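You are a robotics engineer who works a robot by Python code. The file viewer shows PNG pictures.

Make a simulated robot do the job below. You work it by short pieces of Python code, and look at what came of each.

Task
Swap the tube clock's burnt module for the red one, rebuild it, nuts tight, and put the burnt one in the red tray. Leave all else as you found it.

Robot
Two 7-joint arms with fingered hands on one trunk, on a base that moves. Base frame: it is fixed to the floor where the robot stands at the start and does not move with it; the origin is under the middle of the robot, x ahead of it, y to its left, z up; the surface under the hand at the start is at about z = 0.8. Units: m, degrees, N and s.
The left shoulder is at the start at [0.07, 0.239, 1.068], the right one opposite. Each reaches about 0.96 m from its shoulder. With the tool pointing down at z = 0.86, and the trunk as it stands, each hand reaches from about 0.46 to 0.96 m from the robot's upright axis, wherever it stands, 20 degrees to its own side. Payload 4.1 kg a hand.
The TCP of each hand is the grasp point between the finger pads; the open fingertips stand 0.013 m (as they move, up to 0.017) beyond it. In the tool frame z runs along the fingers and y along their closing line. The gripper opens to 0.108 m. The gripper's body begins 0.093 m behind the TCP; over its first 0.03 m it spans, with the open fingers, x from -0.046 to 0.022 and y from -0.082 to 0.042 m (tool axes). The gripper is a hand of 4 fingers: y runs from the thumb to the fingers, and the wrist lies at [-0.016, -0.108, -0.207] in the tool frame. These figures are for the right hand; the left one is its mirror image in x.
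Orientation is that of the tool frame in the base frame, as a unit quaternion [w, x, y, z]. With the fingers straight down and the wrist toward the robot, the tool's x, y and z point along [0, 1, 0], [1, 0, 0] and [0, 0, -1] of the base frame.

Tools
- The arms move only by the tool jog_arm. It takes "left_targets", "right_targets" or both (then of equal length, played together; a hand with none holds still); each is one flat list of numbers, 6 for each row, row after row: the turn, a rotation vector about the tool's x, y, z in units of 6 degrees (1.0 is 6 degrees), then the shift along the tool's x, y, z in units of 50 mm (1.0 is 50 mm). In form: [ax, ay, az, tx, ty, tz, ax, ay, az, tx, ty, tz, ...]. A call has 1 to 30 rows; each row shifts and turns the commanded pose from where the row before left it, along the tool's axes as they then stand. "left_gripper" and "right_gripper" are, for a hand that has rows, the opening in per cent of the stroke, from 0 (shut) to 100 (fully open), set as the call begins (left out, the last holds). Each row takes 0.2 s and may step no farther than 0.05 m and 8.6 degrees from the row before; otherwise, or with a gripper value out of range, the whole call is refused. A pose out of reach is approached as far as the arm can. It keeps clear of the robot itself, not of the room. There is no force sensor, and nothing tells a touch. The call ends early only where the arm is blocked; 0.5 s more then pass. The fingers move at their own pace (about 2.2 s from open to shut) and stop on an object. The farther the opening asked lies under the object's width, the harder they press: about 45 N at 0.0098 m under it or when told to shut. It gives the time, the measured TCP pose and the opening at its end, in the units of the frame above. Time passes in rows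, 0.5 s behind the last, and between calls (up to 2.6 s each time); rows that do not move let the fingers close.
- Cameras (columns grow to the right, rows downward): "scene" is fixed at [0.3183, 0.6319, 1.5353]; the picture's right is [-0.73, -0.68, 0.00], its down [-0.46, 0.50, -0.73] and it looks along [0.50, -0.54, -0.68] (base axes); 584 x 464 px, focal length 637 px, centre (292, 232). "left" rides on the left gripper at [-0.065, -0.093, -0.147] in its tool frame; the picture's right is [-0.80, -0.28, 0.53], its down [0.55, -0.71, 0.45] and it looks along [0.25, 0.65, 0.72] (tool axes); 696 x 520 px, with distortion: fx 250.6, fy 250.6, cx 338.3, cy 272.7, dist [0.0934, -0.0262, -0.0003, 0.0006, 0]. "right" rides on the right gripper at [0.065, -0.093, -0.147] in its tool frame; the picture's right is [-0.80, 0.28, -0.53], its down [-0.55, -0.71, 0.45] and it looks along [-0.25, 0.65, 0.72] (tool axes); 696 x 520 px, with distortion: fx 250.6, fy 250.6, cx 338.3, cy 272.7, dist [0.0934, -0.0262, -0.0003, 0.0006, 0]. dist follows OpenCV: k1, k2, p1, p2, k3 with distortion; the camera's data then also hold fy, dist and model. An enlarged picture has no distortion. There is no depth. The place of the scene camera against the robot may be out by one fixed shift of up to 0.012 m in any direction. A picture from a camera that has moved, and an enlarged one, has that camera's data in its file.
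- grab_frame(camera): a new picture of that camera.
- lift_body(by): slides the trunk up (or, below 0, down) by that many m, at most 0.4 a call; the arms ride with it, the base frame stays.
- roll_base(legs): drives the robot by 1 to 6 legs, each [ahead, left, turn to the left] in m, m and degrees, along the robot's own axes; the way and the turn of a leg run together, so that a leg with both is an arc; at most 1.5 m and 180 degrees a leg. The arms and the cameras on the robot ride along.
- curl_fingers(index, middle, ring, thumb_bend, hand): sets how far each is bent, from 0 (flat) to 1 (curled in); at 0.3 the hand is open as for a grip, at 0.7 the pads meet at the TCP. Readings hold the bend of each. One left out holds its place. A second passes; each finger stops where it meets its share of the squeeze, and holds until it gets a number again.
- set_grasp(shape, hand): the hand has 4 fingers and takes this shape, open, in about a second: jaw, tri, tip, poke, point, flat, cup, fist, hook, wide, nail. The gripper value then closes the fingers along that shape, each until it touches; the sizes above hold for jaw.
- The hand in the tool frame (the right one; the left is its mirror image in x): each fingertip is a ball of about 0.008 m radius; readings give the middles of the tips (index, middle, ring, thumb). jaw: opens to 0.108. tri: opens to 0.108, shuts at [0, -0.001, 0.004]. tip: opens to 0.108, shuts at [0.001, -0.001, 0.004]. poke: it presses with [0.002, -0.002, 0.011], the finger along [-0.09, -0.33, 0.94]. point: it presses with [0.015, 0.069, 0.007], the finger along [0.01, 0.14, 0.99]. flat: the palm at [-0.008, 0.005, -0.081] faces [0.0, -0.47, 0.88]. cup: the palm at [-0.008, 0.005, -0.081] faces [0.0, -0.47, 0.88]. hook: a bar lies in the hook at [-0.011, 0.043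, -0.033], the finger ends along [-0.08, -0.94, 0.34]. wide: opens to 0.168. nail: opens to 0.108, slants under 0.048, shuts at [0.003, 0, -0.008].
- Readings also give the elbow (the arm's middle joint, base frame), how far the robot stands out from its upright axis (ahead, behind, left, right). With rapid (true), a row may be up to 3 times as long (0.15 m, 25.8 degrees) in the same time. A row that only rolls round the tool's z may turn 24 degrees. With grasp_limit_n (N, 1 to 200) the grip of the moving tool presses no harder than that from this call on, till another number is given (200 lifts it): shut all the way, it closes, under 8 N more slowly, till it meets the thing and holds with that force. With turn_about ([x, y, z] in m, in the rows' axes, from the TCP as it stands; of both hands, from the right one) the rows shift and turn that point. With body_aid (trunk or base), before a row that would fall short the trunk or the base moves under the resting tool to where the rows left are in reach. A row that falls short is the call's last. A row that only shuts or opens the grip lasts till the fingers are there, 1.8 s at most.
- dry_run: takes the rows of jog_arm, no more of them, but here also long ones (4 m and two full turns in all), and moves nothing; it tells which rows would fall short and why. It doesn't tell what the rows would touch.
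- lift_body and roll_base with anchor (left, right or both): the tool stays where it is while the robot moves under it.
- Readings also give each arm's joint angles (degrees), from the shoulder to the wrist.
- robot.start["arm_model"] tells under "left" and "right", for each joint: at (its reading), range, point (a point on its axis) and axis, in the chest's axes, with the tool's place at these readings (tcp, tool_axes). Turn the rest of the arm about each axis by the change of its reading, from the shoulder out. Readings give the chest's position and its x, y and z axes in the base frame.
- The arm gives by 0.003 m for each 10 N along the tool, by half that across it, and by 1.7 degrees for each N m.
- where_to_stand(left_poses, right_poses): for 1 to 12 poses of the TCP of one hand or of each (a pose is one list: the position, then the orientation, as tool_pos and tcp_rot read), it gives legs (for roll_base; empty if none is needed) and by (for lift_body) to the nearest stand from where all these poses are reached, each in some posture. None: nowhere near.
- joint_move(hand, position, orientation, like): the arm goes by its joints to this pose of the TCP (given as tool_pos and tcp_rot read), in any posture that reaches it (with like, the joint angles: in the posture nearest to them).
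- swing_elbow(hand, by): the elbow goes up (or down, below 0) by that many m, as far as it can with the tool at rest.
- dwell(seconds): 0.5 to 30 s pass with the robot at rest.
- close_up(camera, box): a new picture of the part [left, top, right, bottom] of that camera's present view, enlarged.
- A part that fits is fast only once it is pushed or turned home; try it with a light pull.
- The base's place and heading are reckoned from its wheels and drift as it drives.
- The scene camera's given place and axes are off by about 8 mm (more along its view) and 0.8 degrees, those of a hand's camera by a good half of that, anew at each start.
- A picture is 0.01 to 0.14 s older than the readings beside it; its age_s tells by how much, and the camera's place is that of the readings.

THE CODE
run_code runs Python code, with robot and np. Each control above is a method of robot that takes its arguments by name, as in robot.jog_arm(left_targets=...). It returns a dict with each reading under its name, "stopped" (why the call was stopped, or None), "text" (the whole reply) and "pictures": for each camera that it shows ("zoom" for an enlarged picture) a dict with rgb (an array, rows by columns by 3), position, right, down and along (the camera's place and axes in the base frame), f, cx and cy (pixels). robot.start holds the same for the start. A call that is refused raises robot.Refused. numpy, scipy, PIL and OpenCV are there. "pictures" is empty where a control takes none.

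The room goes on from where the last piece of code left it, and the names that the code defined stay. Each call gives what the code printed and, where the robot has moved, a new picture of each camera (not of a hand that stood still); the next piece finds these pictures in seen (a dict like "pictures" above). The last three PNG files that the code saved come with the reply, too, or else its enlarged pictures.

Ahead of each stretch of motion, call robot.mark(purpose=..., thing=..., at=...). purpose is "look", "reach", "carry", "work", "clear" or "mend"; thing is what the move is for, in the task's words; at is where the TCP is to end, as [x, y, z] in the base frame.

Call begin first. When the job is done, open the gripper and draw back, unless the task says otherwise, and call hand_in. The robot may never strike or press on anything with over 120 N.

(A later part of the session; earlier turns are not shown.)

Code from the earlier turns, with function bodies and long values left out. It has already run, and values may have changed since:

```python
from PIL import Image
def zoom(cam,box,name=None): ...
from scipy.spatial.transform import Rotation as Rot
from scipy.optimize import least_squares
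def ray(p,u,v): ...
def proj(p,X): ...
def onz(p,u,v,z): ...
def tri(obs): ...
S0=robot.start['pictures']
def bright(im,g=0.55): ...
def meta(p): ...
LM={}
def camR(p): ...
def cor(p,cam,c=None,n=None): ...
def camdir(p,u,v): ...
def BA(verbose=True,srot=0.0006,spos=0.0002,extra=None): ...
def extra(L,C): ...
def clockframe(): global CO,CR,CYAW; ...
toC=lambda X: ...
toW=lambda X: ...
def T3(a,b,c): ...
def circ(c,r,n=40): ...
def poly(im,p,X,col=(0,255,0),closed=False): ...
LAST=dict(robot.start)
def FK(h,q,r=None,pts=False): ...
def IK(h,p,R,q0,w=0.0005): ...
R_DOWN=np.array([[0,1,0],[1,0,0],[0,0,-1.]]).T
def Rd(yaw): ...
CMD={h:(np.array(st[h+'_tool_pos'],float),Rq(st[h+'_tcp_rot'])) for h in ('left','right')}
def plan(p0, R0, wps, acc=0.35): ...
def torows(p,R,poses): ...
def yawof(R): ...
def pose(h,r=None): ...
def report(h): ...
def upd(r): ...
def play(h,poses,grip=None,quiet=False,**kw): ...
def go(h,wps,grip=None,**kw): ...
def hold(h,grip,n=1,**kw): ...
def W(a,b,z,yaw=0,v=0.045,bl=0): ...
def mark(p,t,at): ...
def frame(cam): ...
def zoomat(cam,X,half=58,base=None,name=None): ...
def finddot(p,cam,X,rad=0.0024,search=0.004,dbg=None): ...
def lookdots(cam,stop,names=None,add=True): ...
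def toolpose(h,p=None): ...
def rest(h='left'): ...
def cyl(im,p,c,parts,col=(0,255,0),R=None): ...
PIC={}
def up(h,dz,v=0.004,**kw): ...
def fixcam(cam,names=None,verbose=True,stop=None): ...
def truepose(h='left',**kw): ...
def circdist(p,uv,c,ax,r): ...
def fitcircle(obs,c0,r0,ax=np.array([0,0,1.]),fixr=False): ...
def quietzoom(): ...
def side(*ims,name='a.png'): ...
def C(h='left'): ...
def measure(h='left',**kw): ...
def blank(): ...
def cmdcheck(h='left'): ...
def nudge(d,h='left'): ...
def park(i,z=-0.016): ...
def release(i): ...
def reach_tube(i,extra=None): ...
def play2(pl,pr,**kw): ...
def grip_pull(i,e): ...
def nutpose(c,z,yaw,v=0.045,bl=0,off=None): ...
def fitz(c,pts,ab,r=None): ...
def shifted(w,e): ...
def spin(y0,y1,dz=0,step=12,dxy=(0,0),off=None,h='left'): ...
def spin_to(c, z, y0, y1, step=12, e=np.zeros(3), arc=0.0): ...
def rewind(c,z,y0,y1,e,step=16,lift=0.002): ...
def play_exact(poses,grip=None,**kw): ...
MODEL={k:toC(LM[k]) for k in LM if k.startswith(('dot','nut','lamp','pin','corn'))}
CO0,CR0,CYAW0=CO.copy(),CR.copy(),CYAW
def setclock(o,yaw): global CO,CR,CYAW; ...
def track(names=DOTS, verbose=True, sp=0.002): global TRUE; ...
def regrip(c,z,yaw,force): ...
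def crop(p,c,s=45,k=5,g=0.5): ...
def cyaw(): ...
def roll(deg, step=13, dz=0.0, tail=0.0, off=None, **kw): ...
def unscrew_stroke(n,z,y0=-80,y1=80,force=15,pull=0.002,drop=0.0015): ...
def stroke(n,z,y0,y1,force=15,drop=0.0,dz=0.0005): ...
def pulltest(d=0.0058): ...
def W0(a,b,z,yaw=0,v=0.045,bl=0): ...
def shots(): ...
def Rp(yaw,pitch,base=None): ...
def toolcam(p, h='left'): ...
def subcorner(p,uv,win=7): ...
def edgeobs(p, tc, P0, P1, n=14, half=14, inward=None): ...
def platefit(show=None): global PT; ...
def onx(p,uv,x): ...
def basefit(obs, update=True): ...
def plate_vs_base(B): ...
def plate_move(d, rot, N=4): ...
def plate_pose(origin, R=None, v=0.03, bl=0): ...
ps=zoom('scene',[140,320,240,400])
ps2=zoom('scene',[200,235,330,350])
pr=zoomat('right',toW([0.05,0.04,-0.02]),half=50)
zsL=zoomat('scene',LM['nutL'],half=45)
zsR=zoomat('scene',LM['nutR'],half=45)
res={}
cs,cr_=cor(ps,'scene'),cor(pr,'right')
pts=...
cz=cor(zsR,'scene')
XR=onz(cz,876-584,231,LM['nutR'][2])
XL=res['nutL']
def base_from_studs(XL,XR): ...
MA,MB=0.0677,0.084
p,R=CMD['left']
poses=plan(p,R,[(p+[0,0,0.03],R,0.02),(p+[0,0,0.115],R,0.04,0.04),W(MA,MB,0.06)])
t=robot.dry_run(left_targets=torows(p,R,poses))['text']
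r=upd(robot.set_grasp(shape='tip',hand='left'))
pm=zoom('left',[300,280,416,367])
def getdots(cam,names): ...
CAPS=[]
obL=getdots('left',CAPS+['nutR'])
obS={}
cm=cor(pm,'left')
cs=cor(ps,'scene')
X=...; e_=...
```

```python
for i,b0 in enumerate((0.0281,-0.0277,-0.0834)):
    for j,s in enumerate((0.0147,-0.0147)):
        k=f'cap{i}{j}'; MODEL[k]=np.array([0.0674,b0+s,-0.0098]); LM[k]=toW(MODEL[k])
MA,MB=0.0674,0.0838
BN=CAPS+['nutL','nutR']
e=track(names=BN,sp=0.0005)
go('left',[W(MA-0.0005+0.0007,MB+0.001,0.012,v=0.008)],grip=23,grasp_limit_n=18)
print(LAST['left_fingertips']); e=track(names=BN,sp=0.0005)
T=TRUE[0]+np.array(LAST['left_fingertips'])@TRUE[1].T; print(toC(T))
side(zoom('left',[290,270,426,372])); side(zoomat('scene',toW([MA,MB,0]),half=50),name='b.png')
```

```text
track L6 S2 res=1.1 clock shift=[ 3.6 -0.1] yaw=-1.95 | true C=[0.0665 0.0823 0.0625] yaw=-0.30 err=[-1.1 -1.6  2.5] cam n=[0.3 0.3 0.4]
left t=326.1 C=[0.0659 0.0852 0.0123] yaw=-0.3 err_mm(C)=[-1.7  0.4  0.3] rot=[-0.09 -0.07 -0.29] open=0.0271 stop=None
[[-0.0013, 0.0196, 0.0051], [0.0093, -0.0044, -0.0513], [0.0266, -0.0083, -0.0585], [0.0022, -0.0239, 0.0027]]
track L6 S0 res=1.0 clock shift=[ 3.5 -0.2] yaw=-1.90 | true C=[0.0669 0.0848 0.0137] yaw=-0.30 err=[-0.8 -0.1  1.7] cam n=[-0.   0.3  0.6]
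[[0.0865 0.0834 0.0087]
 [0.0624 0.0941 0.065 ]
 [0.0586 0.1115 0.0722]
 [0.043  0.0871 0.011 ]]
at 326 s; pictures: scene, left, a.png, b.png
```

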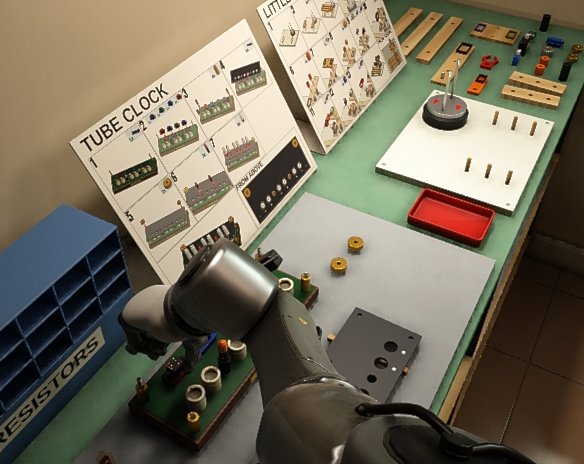

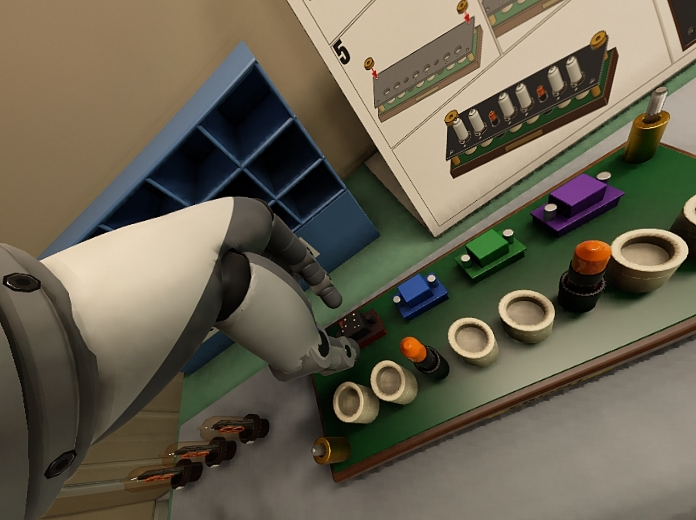

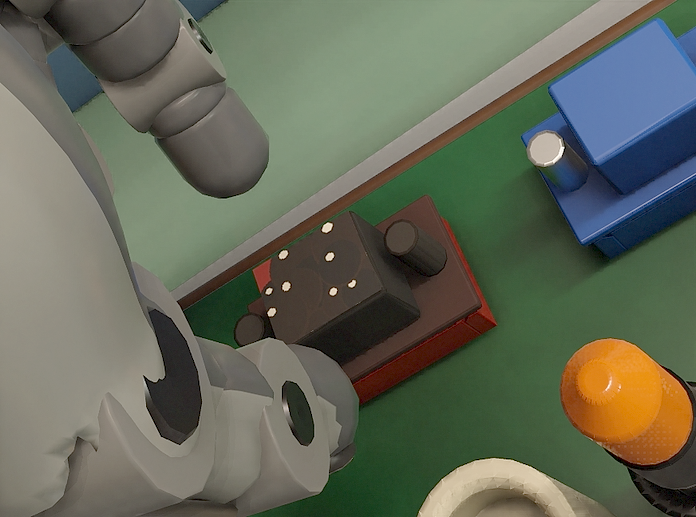

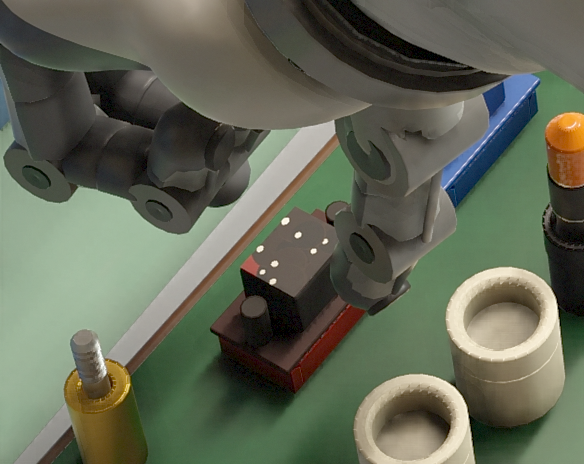

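```python
go('left',[W(0.0688-e[0],MB-0.0003-e[1],-0.0113-0.0017,yaw=0.25,v=0.008)])
e=track(names=BN,sp=0.0005); T=TRUE[0]+np.array(LAST['left_fingertips'])@TRUE[1].T; print(toC(T)[[0,3]])
m0=zoom('left',[290,270,426,372]); MG={'cmd':CMD['left'],'true':TRUE,'C':toC(TRUE[0])}
mark('work','burnt module',toW([MA,MB,0.02]))
hold('left',0,grasp_limit_n=18); print(LAST['left_fingertips'])
m1=zoom('left',[290,270,426,372]); side(m0,m1,name='b.png')
```

```text
left t=327.2 C=[ 0.068   0.0841 -0.0105] yaw=0.3 err_mm(C)=[-1.6  0.5  2.5] rot=[-0.07  0.09  0.06] open=0.0246 stop=None
track L6 S0 res=1.2 clock shift=[ 3.5 -0.5] yaw=-1.89 | true C=[ 0.0684  0.0829 -0.0104] yaw=0.12 err=[-1.2 -1.   2.6] cam n=[-0.1  0.6 -0.3]
[[ 0.0887  0.0829 -0.0143]
 [ 0.0473  0.0837 -0.013 ]]
left t=328.3 C=[ 0.068   0.0849 -0.0117] yaw=0.3 err_mm(C)=[-1.6  1.   1.3] rot=[-0.    0.    0.06] open=0.0129 stop=None
[[-0.0036, 0.0116, 0.0034], [0.0088, -0.0039, -0.0538], [0.0272, -0.0084, -0.0621], [0.0002, -0.0139, 0.0031]]
at 328 s; pictures: scene, left, b.png
```

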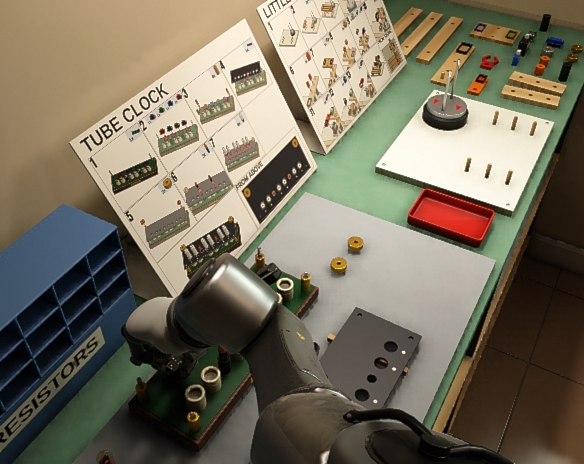

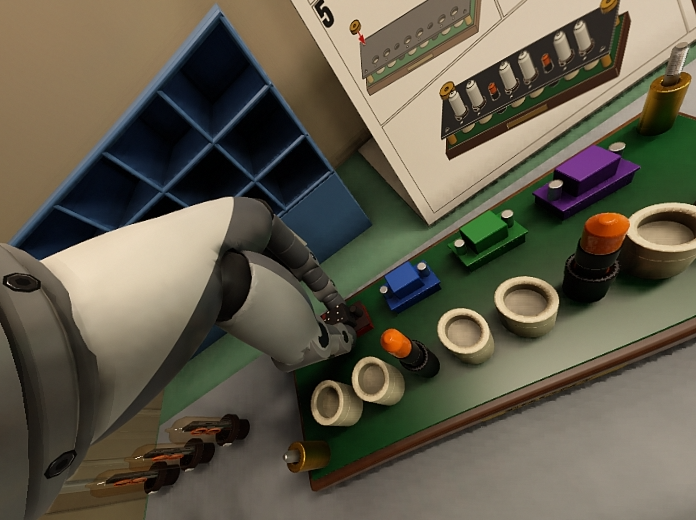

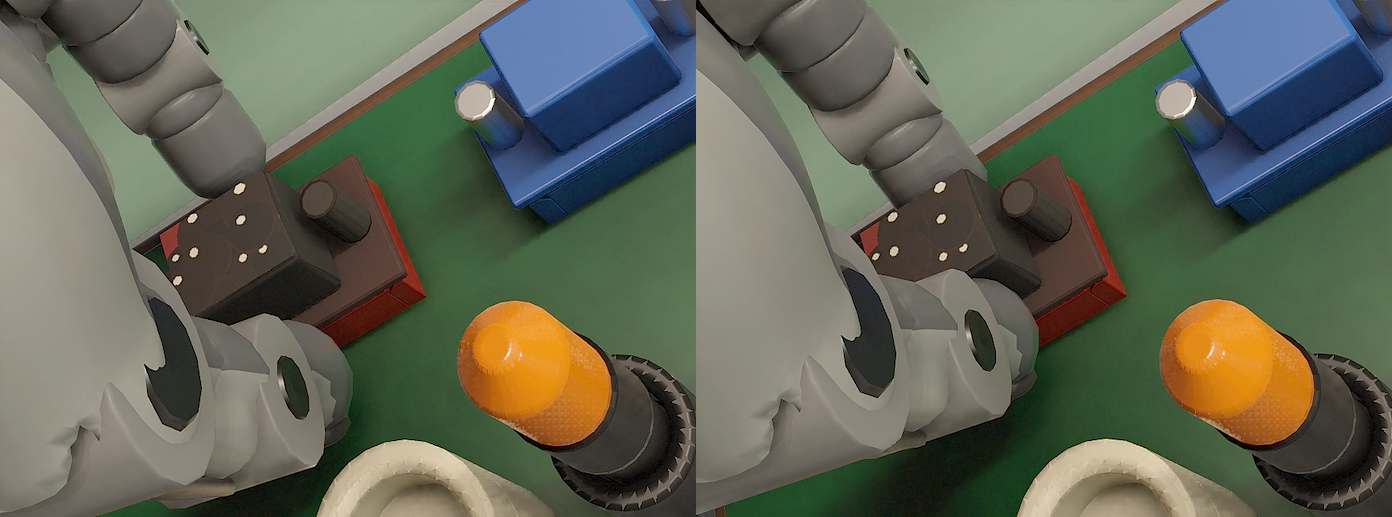

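```python
up('left',0.009,v=0.003); print(LAST['left_fingertips'])
m2=zoom('left',[290,270,426,372]); side(m1,m2); lookdots('scene','x',add=False,names=['nutL'])
side(zoomat('right',toW([MA,MB,-0.02]),half=45),name='b.png'); e=track(names=BN,sp=0.001)
```

```text
left t=329.6 C=[ 0.0707  0.0835 -0.0012] yaw=0.3 err_mm(C)=[ 1.  -0.4  2.8] rot=[-0.09 -0.07  0.06] open=0.0113 stop=None
[[-0.0009, 0.0117, 0.0036], [0.0088, -0.0028, -0.0624], [0.0274, -0.0059, -0.0707], [0.0002, -0.0139, 0.0031]]
nutL not found

track L6 S0 res=1.1 clock shift=[ 4.1 -0.7] yaw=-2.60 | true C=[ 0.0679  0.0823 -0.0006] yaw=0.81 err=[-0.1 -2.5  3.4] cam n=[-0.3  0.  -0.2]
at 330 s; pictures: scene, left, a.png, b.png
```

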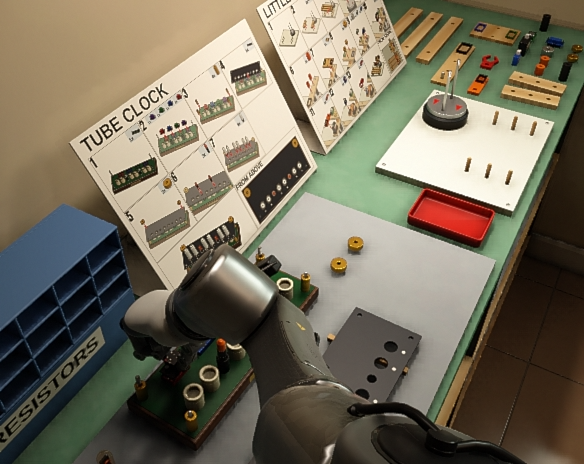

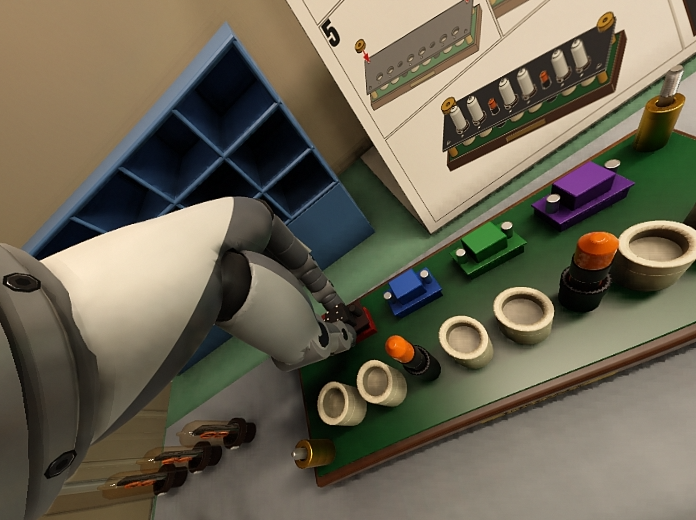

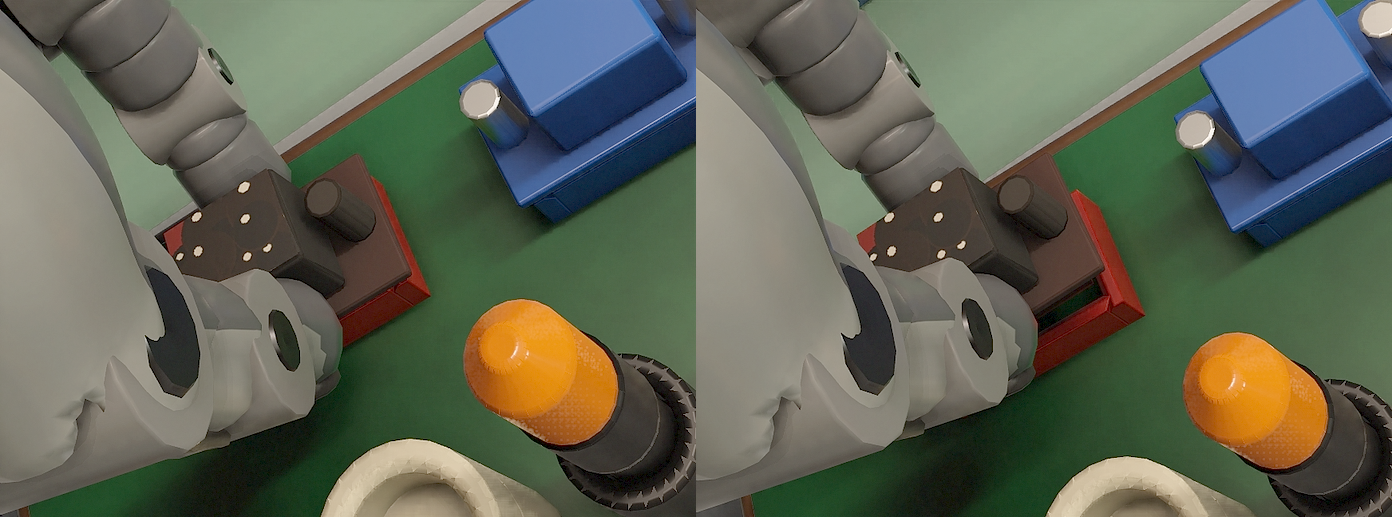

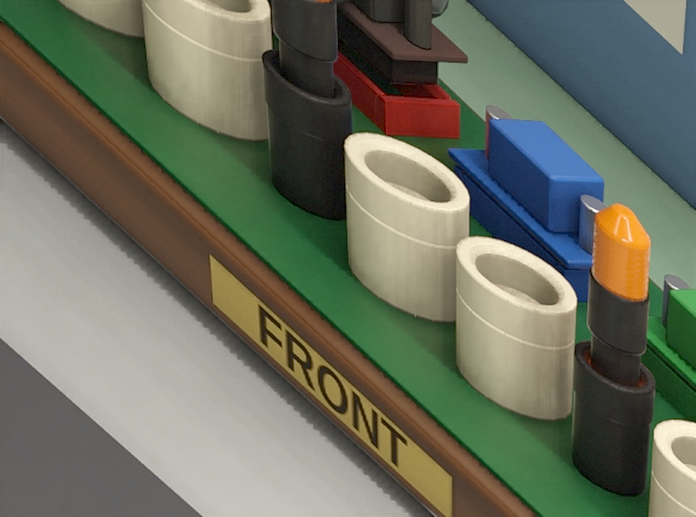

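```python
p,R=CMD['left']; TR=(-0.132,-0.413)
poses=plan(p,R,[(p+[0,0,0.07],R,0.035,0.03),W0(TR[0],TR[1],0.05,-20,bl=0.05),W0(TR[0],TR[1],-0.028,-20,v=0.025),W0(TR[0],TR[1],-0.0372,-20,v=0.005)])
t=robot.dry_run(left_targets=torows(p,R,poses))['text']; print(len(poses),t); assert 'every row' in t
mark('carry','burnt module',poses[-1][0])
play('left',poses); rest(); print(LAST['left_joint angles'],LAST['left_elbow'])
m3=zoom('left',[290,270,426,372]); side(m2,m3)
pso=zoomat('scene',toW([MA,MB,-0.025]),half=40); Image.fromarray(bright(pso['rgb'])).save('b.png')
side(zoomat('right',CMD['left'][0],half=45),name='c.png')
```

```text
19 every row is in reach
left fingertips at the last pose, as now bent (base frame): [[0.675, -0.151, 0.825], [0.661, -0.14, 0.892], [0.66, -0.121, 0.9], [0.649, -0.147, 0.826]]
left t=334.1 C=[-0.118  -0.4177 -0.0378] yaw=-17.5 err_mm(C)=[-0.7  0.4 -0.6] rot=[-0.04 -0.16 -0.1 ] open=0.0114 stop=None
rest C=[-0.117  -0.4201 -0.0356] err_mm=[ 0.28 -1.96  1.64] rot=[-0.07 -0.2  -0.1 ]
[107.6, 17.8, -109.3, 93.5, 62.6, -56.3, 107.8] [0.4611, 0.1759, 1.189]
at 334 s; pictures: scene, left, a.png, b.png, c.png
```

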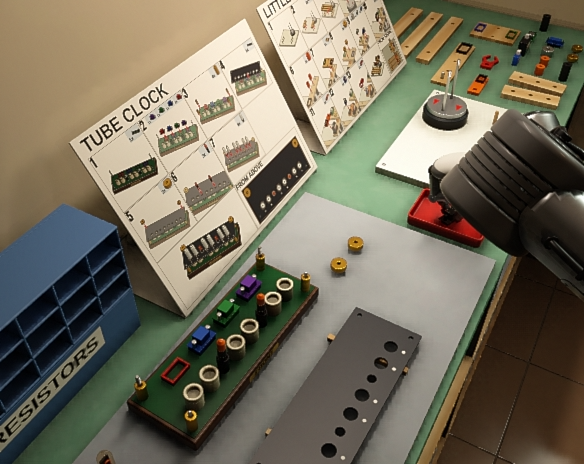

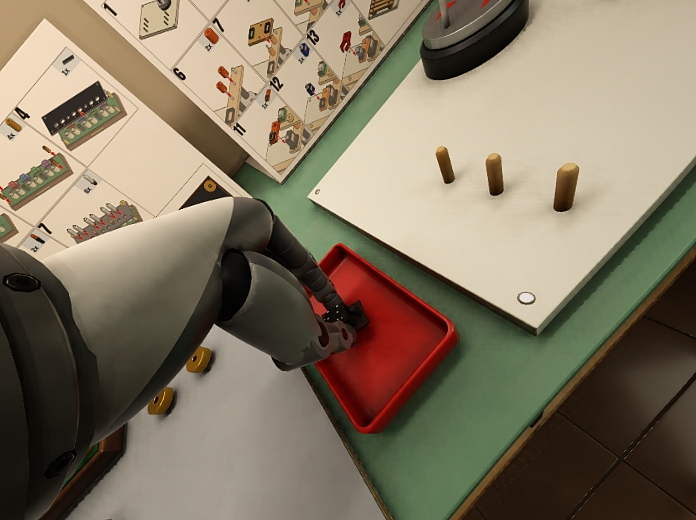

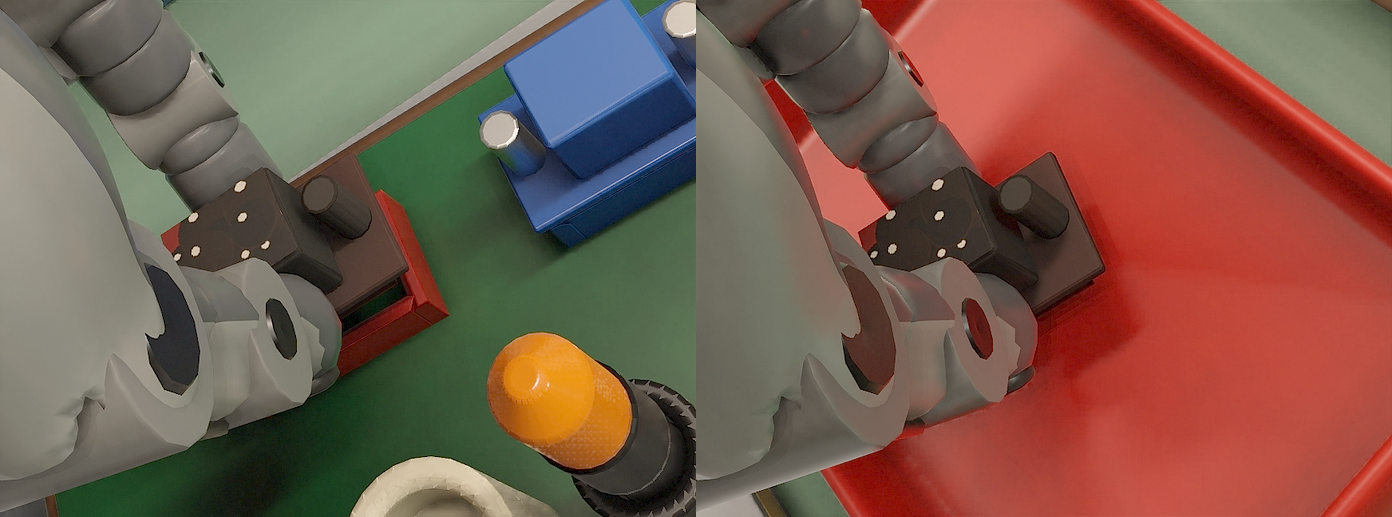

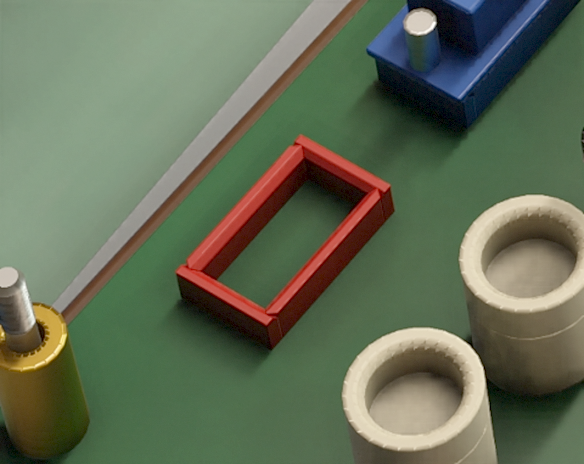

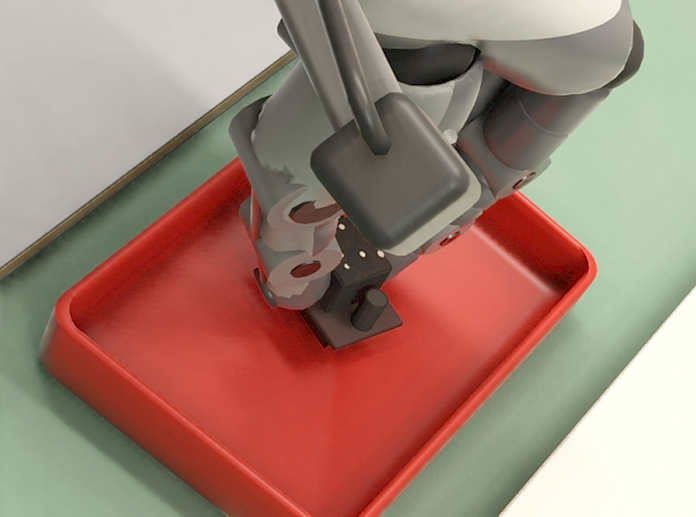

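```python
mark('clear','burnt module',CMD['left'][0]+[0,0,0.08])
hold('left',24); side(zoomat('right',CMD['left'][0],half=45),zoom('left',[290,270,426,372]),name='c.png')
toC0=lambda X:(np.asarray(X)-CO0)@CR0
cm=cor(PIC['mod1'],'left')
for z in (-0.033,-0.0345,-0.036):
    A,B_=[toC0(onz(cm,*uv,CO0[2]+z)) for uv in ((245,123),(362,425))]; print(z,(A+B_)/2,np.linalg.norm(A-B_),np.degrees(np.arctan2((A-B_)[1],(A-B_)[0])))
cl=cor(S0['left'],'left')
for uv in ((200,487),(250,458),(120,520)): print('door foot',toC0(onz(cl,*uv,0.0)),onz(cl,*uv,0.0))
RM=(A+B_)/2
p,R=CMD['left']
for yw in (90,-90):
    poses=plan(p,R,[(p+[0,0,0.085],R,0.04,0.04),W0(-0.13,0.0,0.06,0,bl=0.05),W0(RM[0],RM[1],0.05,yw,bl=0.03),W0(RM[0],RM[1],-0.035,yw,v=0.03)])
    print(yw,len(poses),robot.dry_run(left_targets=torows(p,R,poses[:30]))['text'])
    q=LAST['left_joint angles']
    for pp,RR in poses[::3]+[poses[-1]]: q,e_=IK('left',pp,RR,q)
    print(q.round(0),e_,FK('left',q,pts=True)[2][3:6].round(2))
```

```text
left t=335.6 C=[-0.1179 -0.4178 -0.0377] yaw=-17.5 err_mm(C)=[-0.6  0.3 -0.5] rot=[-0.04 -0.16 -0.1 ] open=0.0276 stop=None
-0.033 [-0.1135  0.315  -0.033 ] 0.02918677137468482 -0.03672094484177942
-0.0345 [-0.1134  0.3156 -0.0345] 0.02945110951508592 -0.03672094484164921
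-0.036 [-0.1134  0.3161 -0.036 ] 0.029715447655487177 -0.03672094484173518
door foot [ 0.4375  1.6737 -0.8657] [0.7082 2.0147 0.    ]
door foot [ 0.3508  1.3127 -0.8657] [0.7121 1.6434 0.    ]
door foot [ 0.6663  2.3567 -0.8657] [0.7638 2.7328 0.    ]
90 27 every row is in reach
left fingertips at the last pose, as now bent (base frame): [[0.5, 0.583, 0.829], [0.497, 0.557, 0.886], [0.48, 0.55, 0.893], [0.509, 0.542, 0.83]]
[  83.   91. -103.  118.   72.  -93.  149.] 3.1901912643196254e-06 [[0.22 0.58 1.17]
 [0.32 0.54 1.12]
 [0.52 0.45 1.04]]
-90 26 every row is in reach
left fingertips at the last pose, as now bent (base frame): [[0.51, 0.543, 0.827], [0.513, 0.569, 0.885], [0.529, 0.577, 0.892], [0.501, 0.585, 0.829]]
[ 20.  86. -15.  87. 123. -82. -73.] 8.449299282992344e-07 [[0.16 0.61 1.06]
 [0.26 0.63 1.06]
 [0.49 0.67 1.04]]
at 336 s; pictures: scene, left, c.png
```

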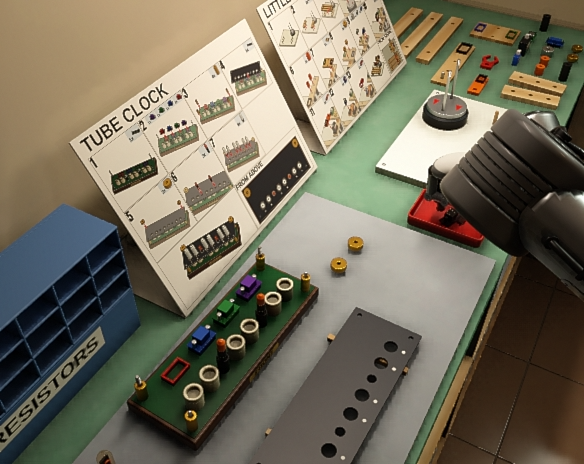

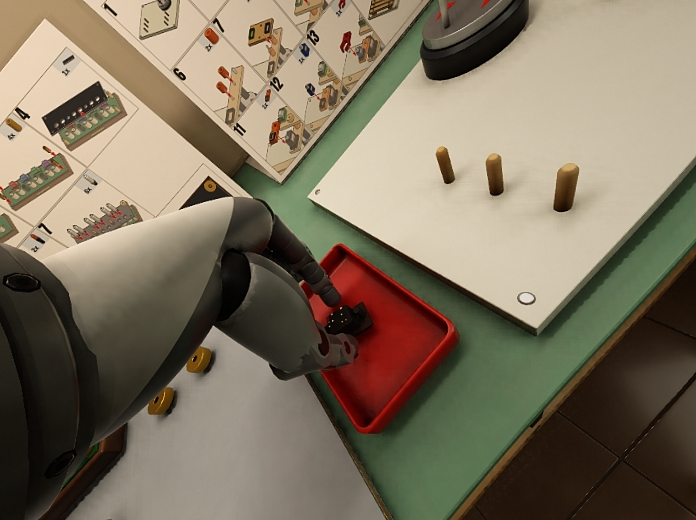

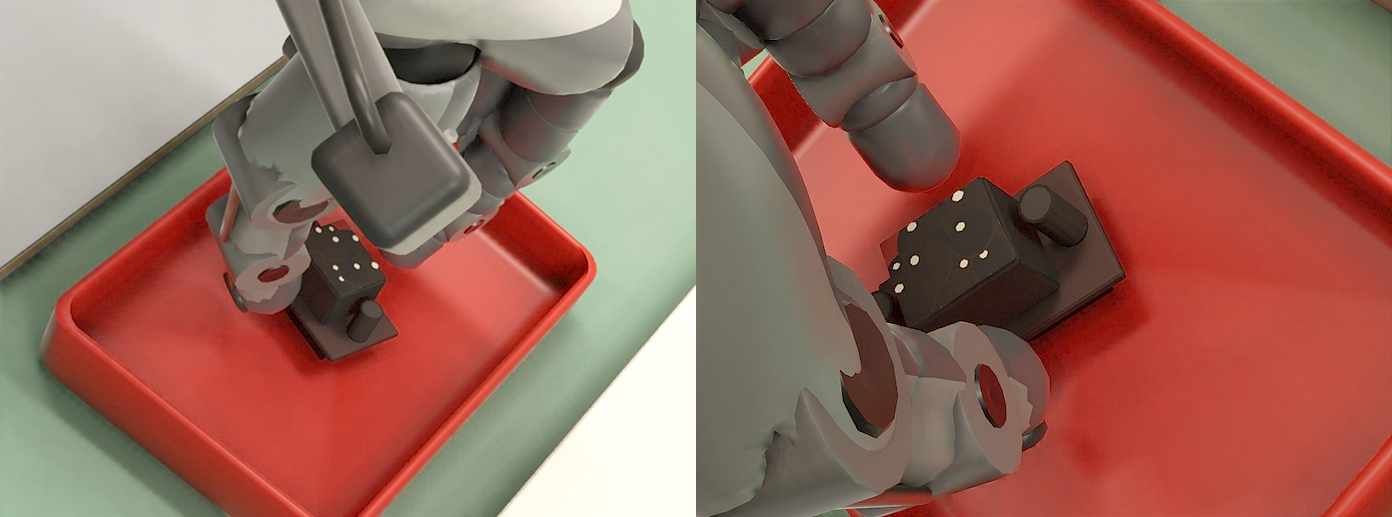

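```python
RM=np.array([-0.1134,0.3156,-0.0345])
poses=plan(p,R,[(p+[0,0,0.085],R,0.04,0.04),W0(-0.13,0.0,0.06,-20,bl=0.05),W0(RM[0],RM[1]+0.001,0.05,-90,bl=0.03),W0(RM[0],RM[1]+0.001,-0.016,-90,v=0.03)])
t=robot.dry_run(left_targets=torows(p,R,poses[:30]))['text']; print(len(poses),t); assert 'every row' in t
mark('reach','red module',W0(RM[0],RM[1],-0.0365)[0])
play('left',poses,grip=26); T=rest(); print(LAST['left_joint angles'],LAST['left_elbow'],LAST['left_fingertips'])
r0=zoom('left',[290,270,426,372]); side(r0)
```

```text
23 every row is in reach
left fingertips at the last pose, as now bent (base frame): [[0.51, 0.543, 0.847], [0.513, 0.57, 0.904], [0.529, 0.577, 0.911], [0.501, 0.585, 0.848]]
left t=341.2 C=[-0.1295  0.312  -0.0127] yaw=-87.4 err_mm(C)=[2.3 0.4 3.3] rot=[-0.   -0.    0.04] open=0.0282 stop=None
rest C=[-0.1304  0.3105 -0.0139] err_mm=[ 1.42 -1.06  2.13] rot=[-0.23  0.03 -0.08]
[96.7, 96.3, -115.6, 84.3, 151.2, -67.1, -92.3] [0.194, 0.5868, 1.1986] [[0.0005, 0.0207, 0.0036], [0.009, -0.0053, -0.051], [0.0272, -0.0069, -0.0598], [0.0015, -0.0236, 0.0032]]
at 341 s; pictures: scene, left, a.png
```

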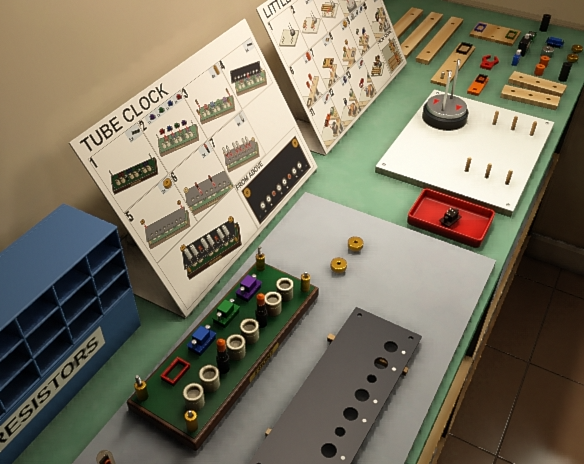

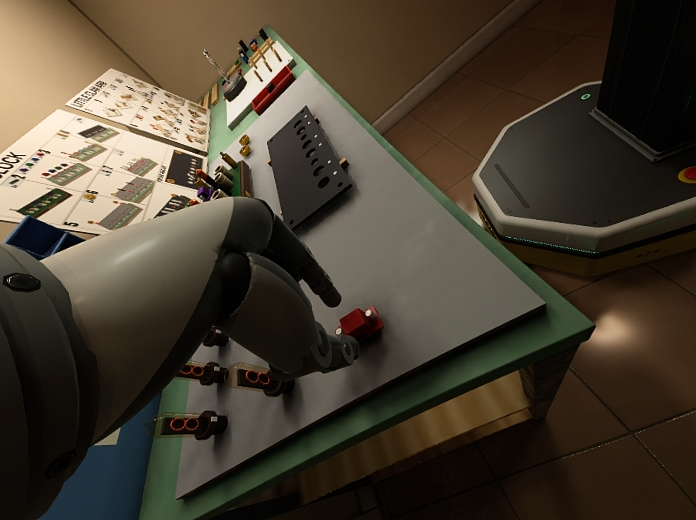

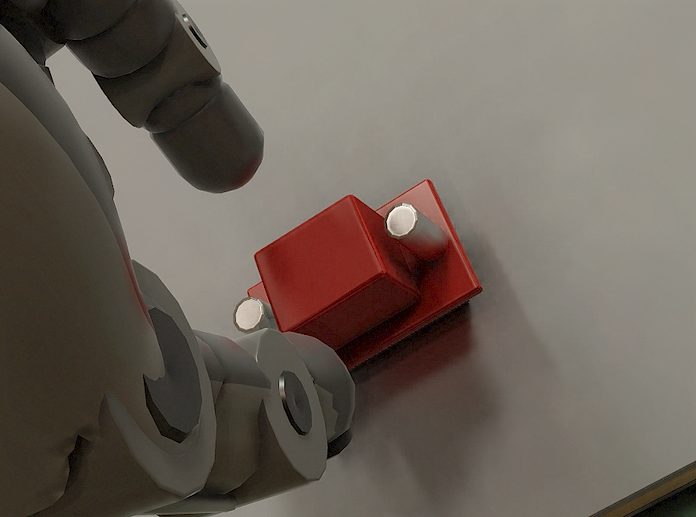

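```python
# module frame like the clock's: a across, b along, z up; origin at the middle of the block's top
MM={'BL':(0.0075,0.00975,0),'BR':(0.0075,-0.00975,0),'FR':(-0.0075,-0.00975,0),'FL':(-0.0075,0.00975,0),'cL':(0,0.0147,-0.0018),'cR':(0,-0.0147,-0.0018),'pBR':(0.0107,-0.019,-0.0143),'pFR':(-0.0107,-0.019,-0.0143)}
def objfit(p,model,obs,t0,sz=0.01,stilt=0.2,sig=0.0002):
    tc=toolcam(p); R0=R_DOWN.T
    def f(x):
        R=R0@Rot.from_rotvec(x[3:]).as_matrix(); t=np.array(t0)+x[:3]; rs=[]
        for k,uv in obs.items():
            o,d=ray(tc,*uv); rs.append(np.cross(t+R@np.array(model[k])-o,d)/sig)
        return np.concatenate(rs+[x[:2]/0.02,[x[2]/sz],x[3:5]/stilt,[x[5]/0.5]])
    s=least_squares(f,np.zeros(6),x_scale=0.001); t=np.array(t0)+s.x[:3]
    print('objfit t(tool) mm',(t*1e3).round(1),'rot(a,b,z)',np.degrees(s.x[3:]).round(1),'res',np.linalg.norm(s.fun[:-6].reshape(-1,3),axis=1).round(1))
    return t,R0@Rot.from_rotvec(s.x[3:]).as_matrix()
ob={'BL':(254,253),'BR':(351,195),'FR':(386,275),'FL':(281,333),'cL':(249,315),'cR':(402,220),'pBR':(429,179),'pFR':(482,288)}
objfit(r0,MM,ob,[0,0,0.0193])
t,Rm_=objfit(r0,MM,ob,[0,0,0.0193],sz=0.001,stilt=0.003)
# the burnt one, seated, at the grip (for comparison)
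objfit(m0,MM,{'BR':(266,168),'FR':(301,256),'BL':(160,232),'cR':(318,199),'pBR':(356,154),'pFR':(409,275)},[0,0,-0.0025],sz=0.001,stilt=0.003)
```

```text
objfit t(tool) mm [-2.1  3.  21.1] rot(a,b,z) [ 0.8 -1.5 -0.1] res [1.5 1.1 1.  2.  2.4 1.5 0.5 0.1]
objfit t(tool) mm [-2.3  2.6 20.2] rot(a,b,z) [ 0.  -0.1  0. ] res [1.9 1.2 1.7 1.8 1.8 1.8 1.9 0.6]
objfit t(tool) mm [ 0.8 -0.9 -3.2] rot(a,b,z) [ 0.1 -0.1 -1. ] res [0.8 2.3 1.8 1.3 2.3 1. ]
at 341 s; pictures: none, as the robot has not moved
```

```python
p,R=CMD['left']; d=np.array([-0.0018,0.0031,0.0238])
go('left',[(p+R@(d*[1,1,0.35]),R,0.008,0.003),(p+R@d,R,0.008)])
r1=zoom('left',[290,270,426,372]); side(m0,r1)
```

```text
left t=342.5 C=[-0.1337  0.3087 -0.0378] yaw=-87.4 err_mm(C)=[-0.2  0.2  2. ] rot=[-0.   -0.    0.04] open=0.0282 stop=None
at 342 s; pictures: scene, left, a.png
```

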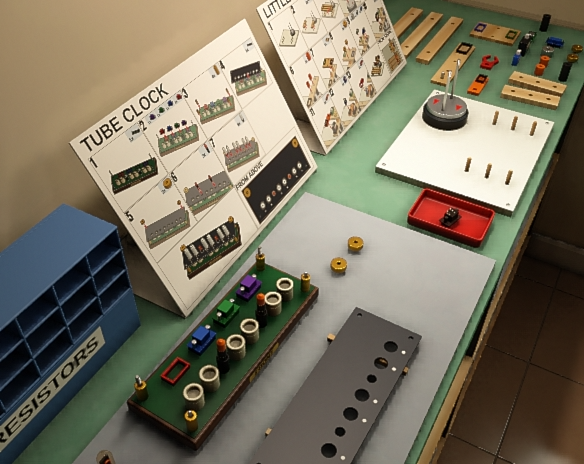

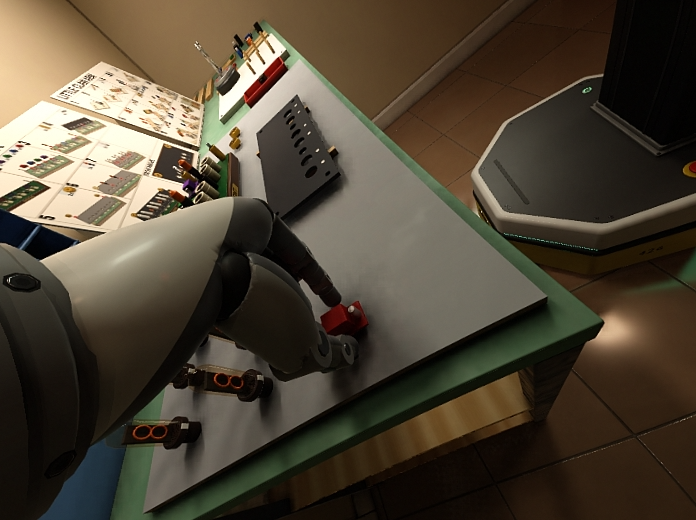

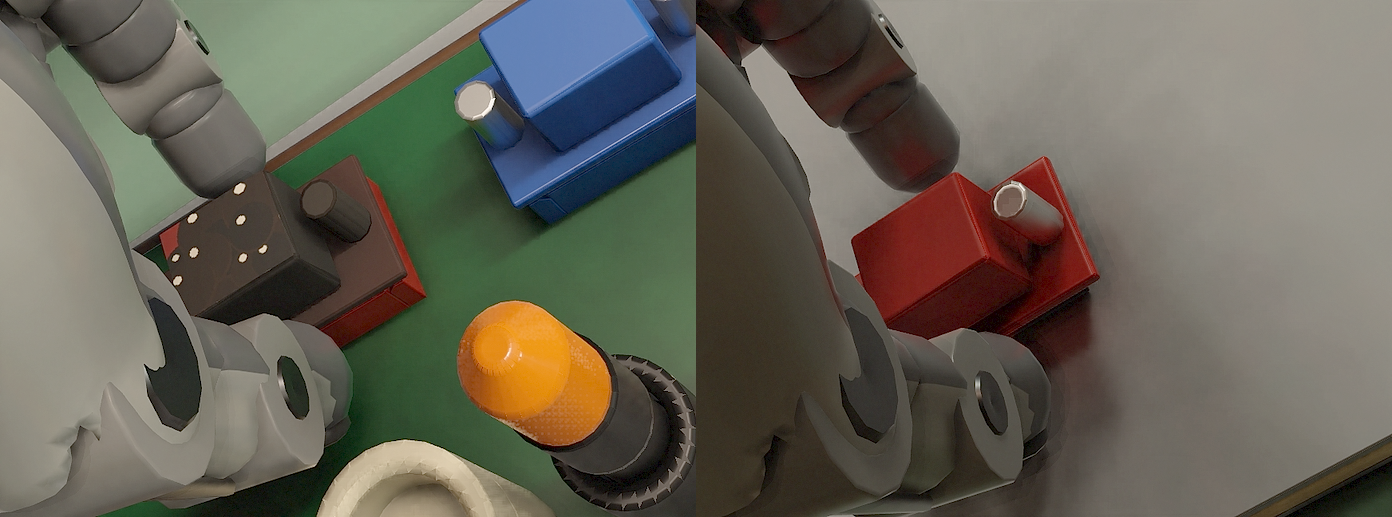

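```python
p,R=CMD['left']
play('left',[(p+R@np.array([0.0018,-0.0005,0]),R)],grip=20,grasp_limit_n=18)
hold('left',0,grasp_limit_n=18); print(LAST['left_fingertips'])
r2=zoom('left',[290,270,426,372])
# the base, from the fixed camera
e=track(names=BN,sp=0.002)
p,R=CMD['left']
poses=plan(p,R,[(p+[0,0,0.02],R,0.015),(p+[0,0,0.105],R,0.04,0.04),W(MA,MB,0.065,0,bl=0.03),W(MA+0.001,MB,0.02,0,v=0.025),W(MA+0.001,MB,0.002,0,v=0.008)])
t=robot.dry_run(left_targets=torows(p,R,poses[:30]))['text']; print(len(poses),t); assert 'every row' in t
mark('carry','red module',toW([MA,MB,-0.011]))
play('left',poses); print(LAST['left_joint angles'],LAST['left_fingertips'])
e=track(names=BN,sp=0.0005)
r3=zoom('left',[290,270,426,372]); side(r2,r3); side(zoomat('right',toW([MA,MB,-0.02]),half=45),name='b.png')
```

```text
left t=343.2 C=[-0.132   0.3089 -0.0392] yaw=-87.4 err_mm(C)=[-0.3 -0.1  0.6] rot=[-0.   -0.    0.04] open=0.025 stop=None
left t=343.9 C=[-0.1323  0.3089 -0.0361] yaw=-87.4 err_mm(C)=[-0.6 -0.1  3.7] rot=[-0.   -0.    0.04] open=0.0202 stop=None
[[-0.0014, 0.0138, 0.0034], [0.0082, -0.0038, -0.0554], [0.0267, -0.0075, -0.0643], [-0.0005, -0.0161, 0.0022]]
track L1 S7 res=1.1 clock shift=[ 5.2 -0.2] yaw=-2.63 | true C=[-0.1325  0.3063 -0.033 ] yaw=-87.35 err=[ 0.4 -2.   6.8] cam n=[ 0.2 -0.1  2.6]
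19 every row is in reach
left fingertips at the last pose, as now bent (base frame): [[0.761, 0.382, 0.865], [0.741, 0.389, 0.924], [0.735, 0.406, 0.933], [0.731, 0.378, 0.867]]
left t=348.2 C=[0.0673 0.0832 0.0048] yaw=-0.3 err_mm(C)=[-1.1 -0.6  2.8] rot=[ 0.16 -0.02 -0.34] open=0.0119 stop=None
[101.9, 70.3, -120.6, 99.4, 63.6, -39.4, 79.0] [[-0.0015, 0.0124, 0.0035], [0.0103, -0.0038, -0.0628], [0.0261, -0.0037, -0.0707], [-0.0001, -0.0132, 0.0022]]
track L6 S0 res=1.0 clock shift=[ 5.1 -0.3] yaw=-2.46 | true C=[0.0673 0.0827 0.006 ] yaw=-0.44 err=[-1.4 -0.9  4. ] cam n=[0.1 0.2 0.2]
at 348 s; pictures: scene, left, a.png, b.png
```

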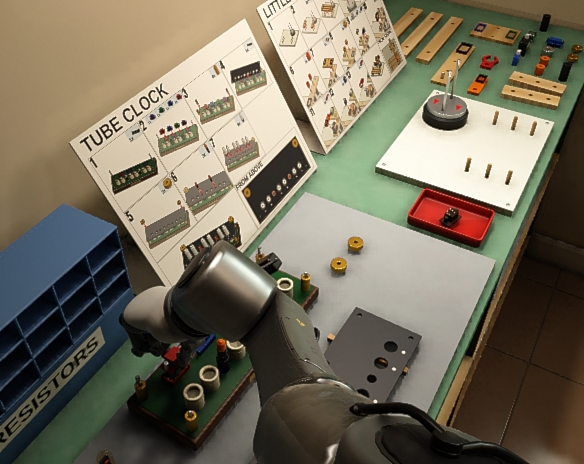

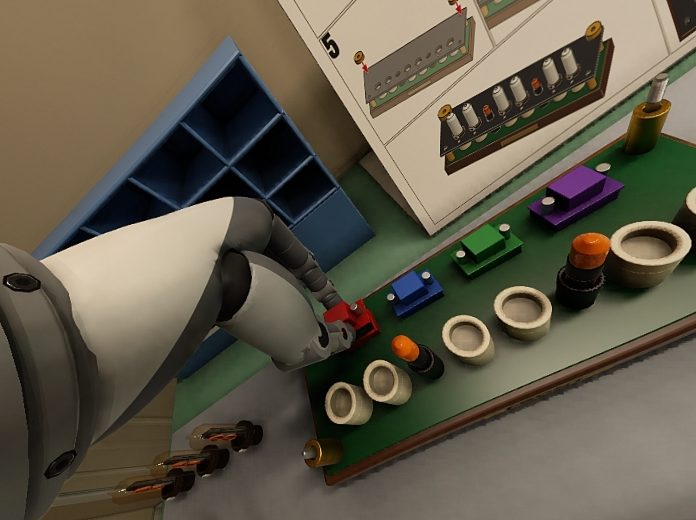

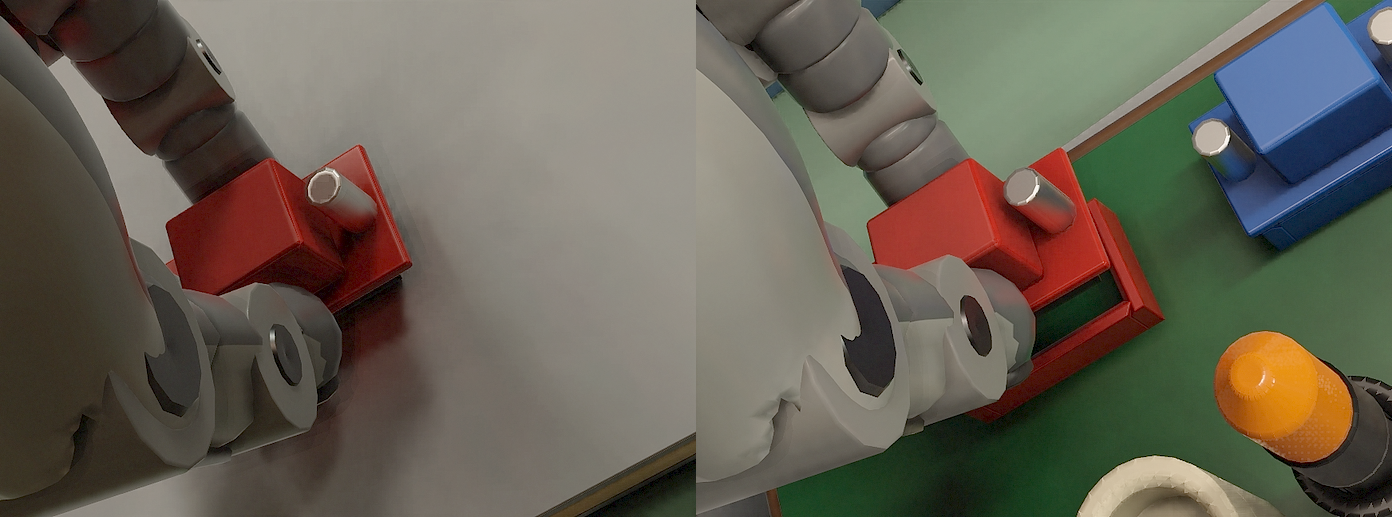

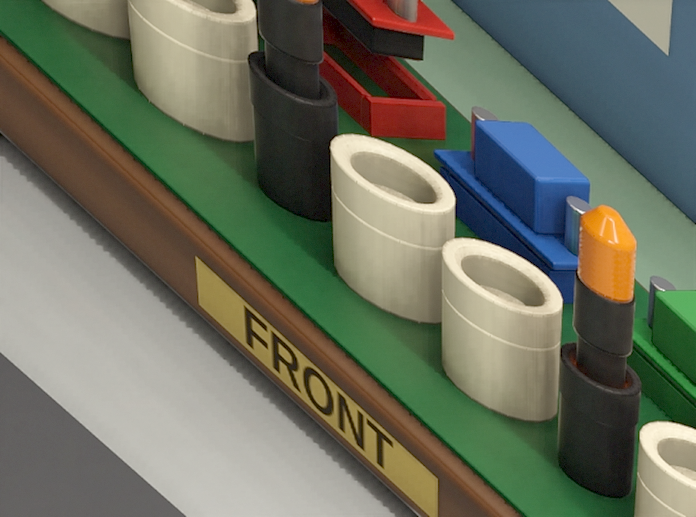

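```python
t3,R3=objfit(r3,MM,{'BL':(171,221),'BR':(275,157),'FR':(303,243),'cR':(326,187),'pBR':(366,147),'pFR':(415,266)},[0,0,-0.0045],sz=0.0007,stilt=0.05)
ts,Rs=objfit(m0,MM,{'BR':(266,168),'FR':(301,256),'BL':(160,232),'cR':(318,199),'pBR':(356,154),'pFR':(409,275)},[0,0,-0.0028],sz=0.0003,stilt=0.003)
def onzt(p,uv,zt):
    o,d=ray(toolcam(p),*uv); return o+d*(zt-o[2])/d[2]
rel=onzt(m0,(427,296),ts[2]+0.0246)-ts; print('socket corner rel. seated module (tool)',rel)
zt=toC(TRUE[0])[2]+0.0326; c3=onzt(r3,(469,319),zt); c4=onzt(r3,(288,422),zt); print(c3,c4,'edge yaw',np.degrees(np.arctan2((c4-c3)[1],(c4-c3)[0])))
seat=c3-rel; print('seat in tool',seat,'module',t3,'move (tool)',seat-t3)
print('by landmarks',TRUE[1].T@(toW([MA,MB,-0.008])-TRUE[0])-t3)
```

```text
objfit t(tool) mm [-1.1 -0.1 -3.7] rot(a,b,z) [ 0.4  1.1 -1.9] res [2.2 0.4 0.9 0.8 1.6 0.4]
objfit t(tool) mm [ 0.9 -0.7 -2.9] rot(a,b,z) [ 0.1 -0.1 -1. ] res [0.9 2.3 1.9 1.3 2.3 1.2]
socket corner rel. seated module (tool) [-0.0171 -0.0103  0.0246]
[-0.0162 -0.0095  0.0386] [ 0.0193 -0.0091  0.0386] edge yaw 0.5263076723106788
seat in tool [0.0009 0.0008 0.014 ] module [-0.0011 -0.0001 -0.0037] move (tool) [0.002  0.0009 0.0177]
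by landmarks [0.0021 0.0001 0.0177]
at 348 s; pictures: none, as the robot has not moved
```

```python
def turned(d,yaw=0,pitch=0,roll_=0,about=np.zeros(3)):
    p,R=CMD['left']; Q=CR@Rot.from_euler('xyz',[roll_,pitch,yaw],degrees=True).as_matrix()@CR.T; c=p+R@about
    return (c+CR@np.array(d,float)+Q@(p-c),Q@R)
go('left',[turned([0.0005,0.002,-0.003],1.2)+(0.003,),turned([0.0005,0.002,-0.0085],1.2)+(0.003,)])
e=track(names=BN,sp=0.0003)
r4=zoom('left',[290,270,426,372]); side(r4,m2); side(zoomat('right',toW([MA,MB,-0.02]),half=45),name='b.png')
print('by landmarks',TRUE[1].T@(toW([MA,MB,-0.008])-TRUE[0])-t3)
```

```text
left t=349.7 C=[ 0.0686  0.0847 -0.0057] yaw=1.0 err_mm(C)=[-0.6 -1.   0.8] rot=[0.09 0.07 0.  ] open=0.0119 stop=None
track L6 S0 res=1.1 clock shift=[ 5.  -0.3] yaw=-2.50 | true C=[ 0.0686  0.0844 -0.0053] yaw=0.98 err=[-0.6 -1.5  1.2] cam n=[0.3 0.5 1.1]
by landmarks [ 0.0005 -0.0011  0.0064]
at 350 s; pictures: scene, left, a.png, b.png
```

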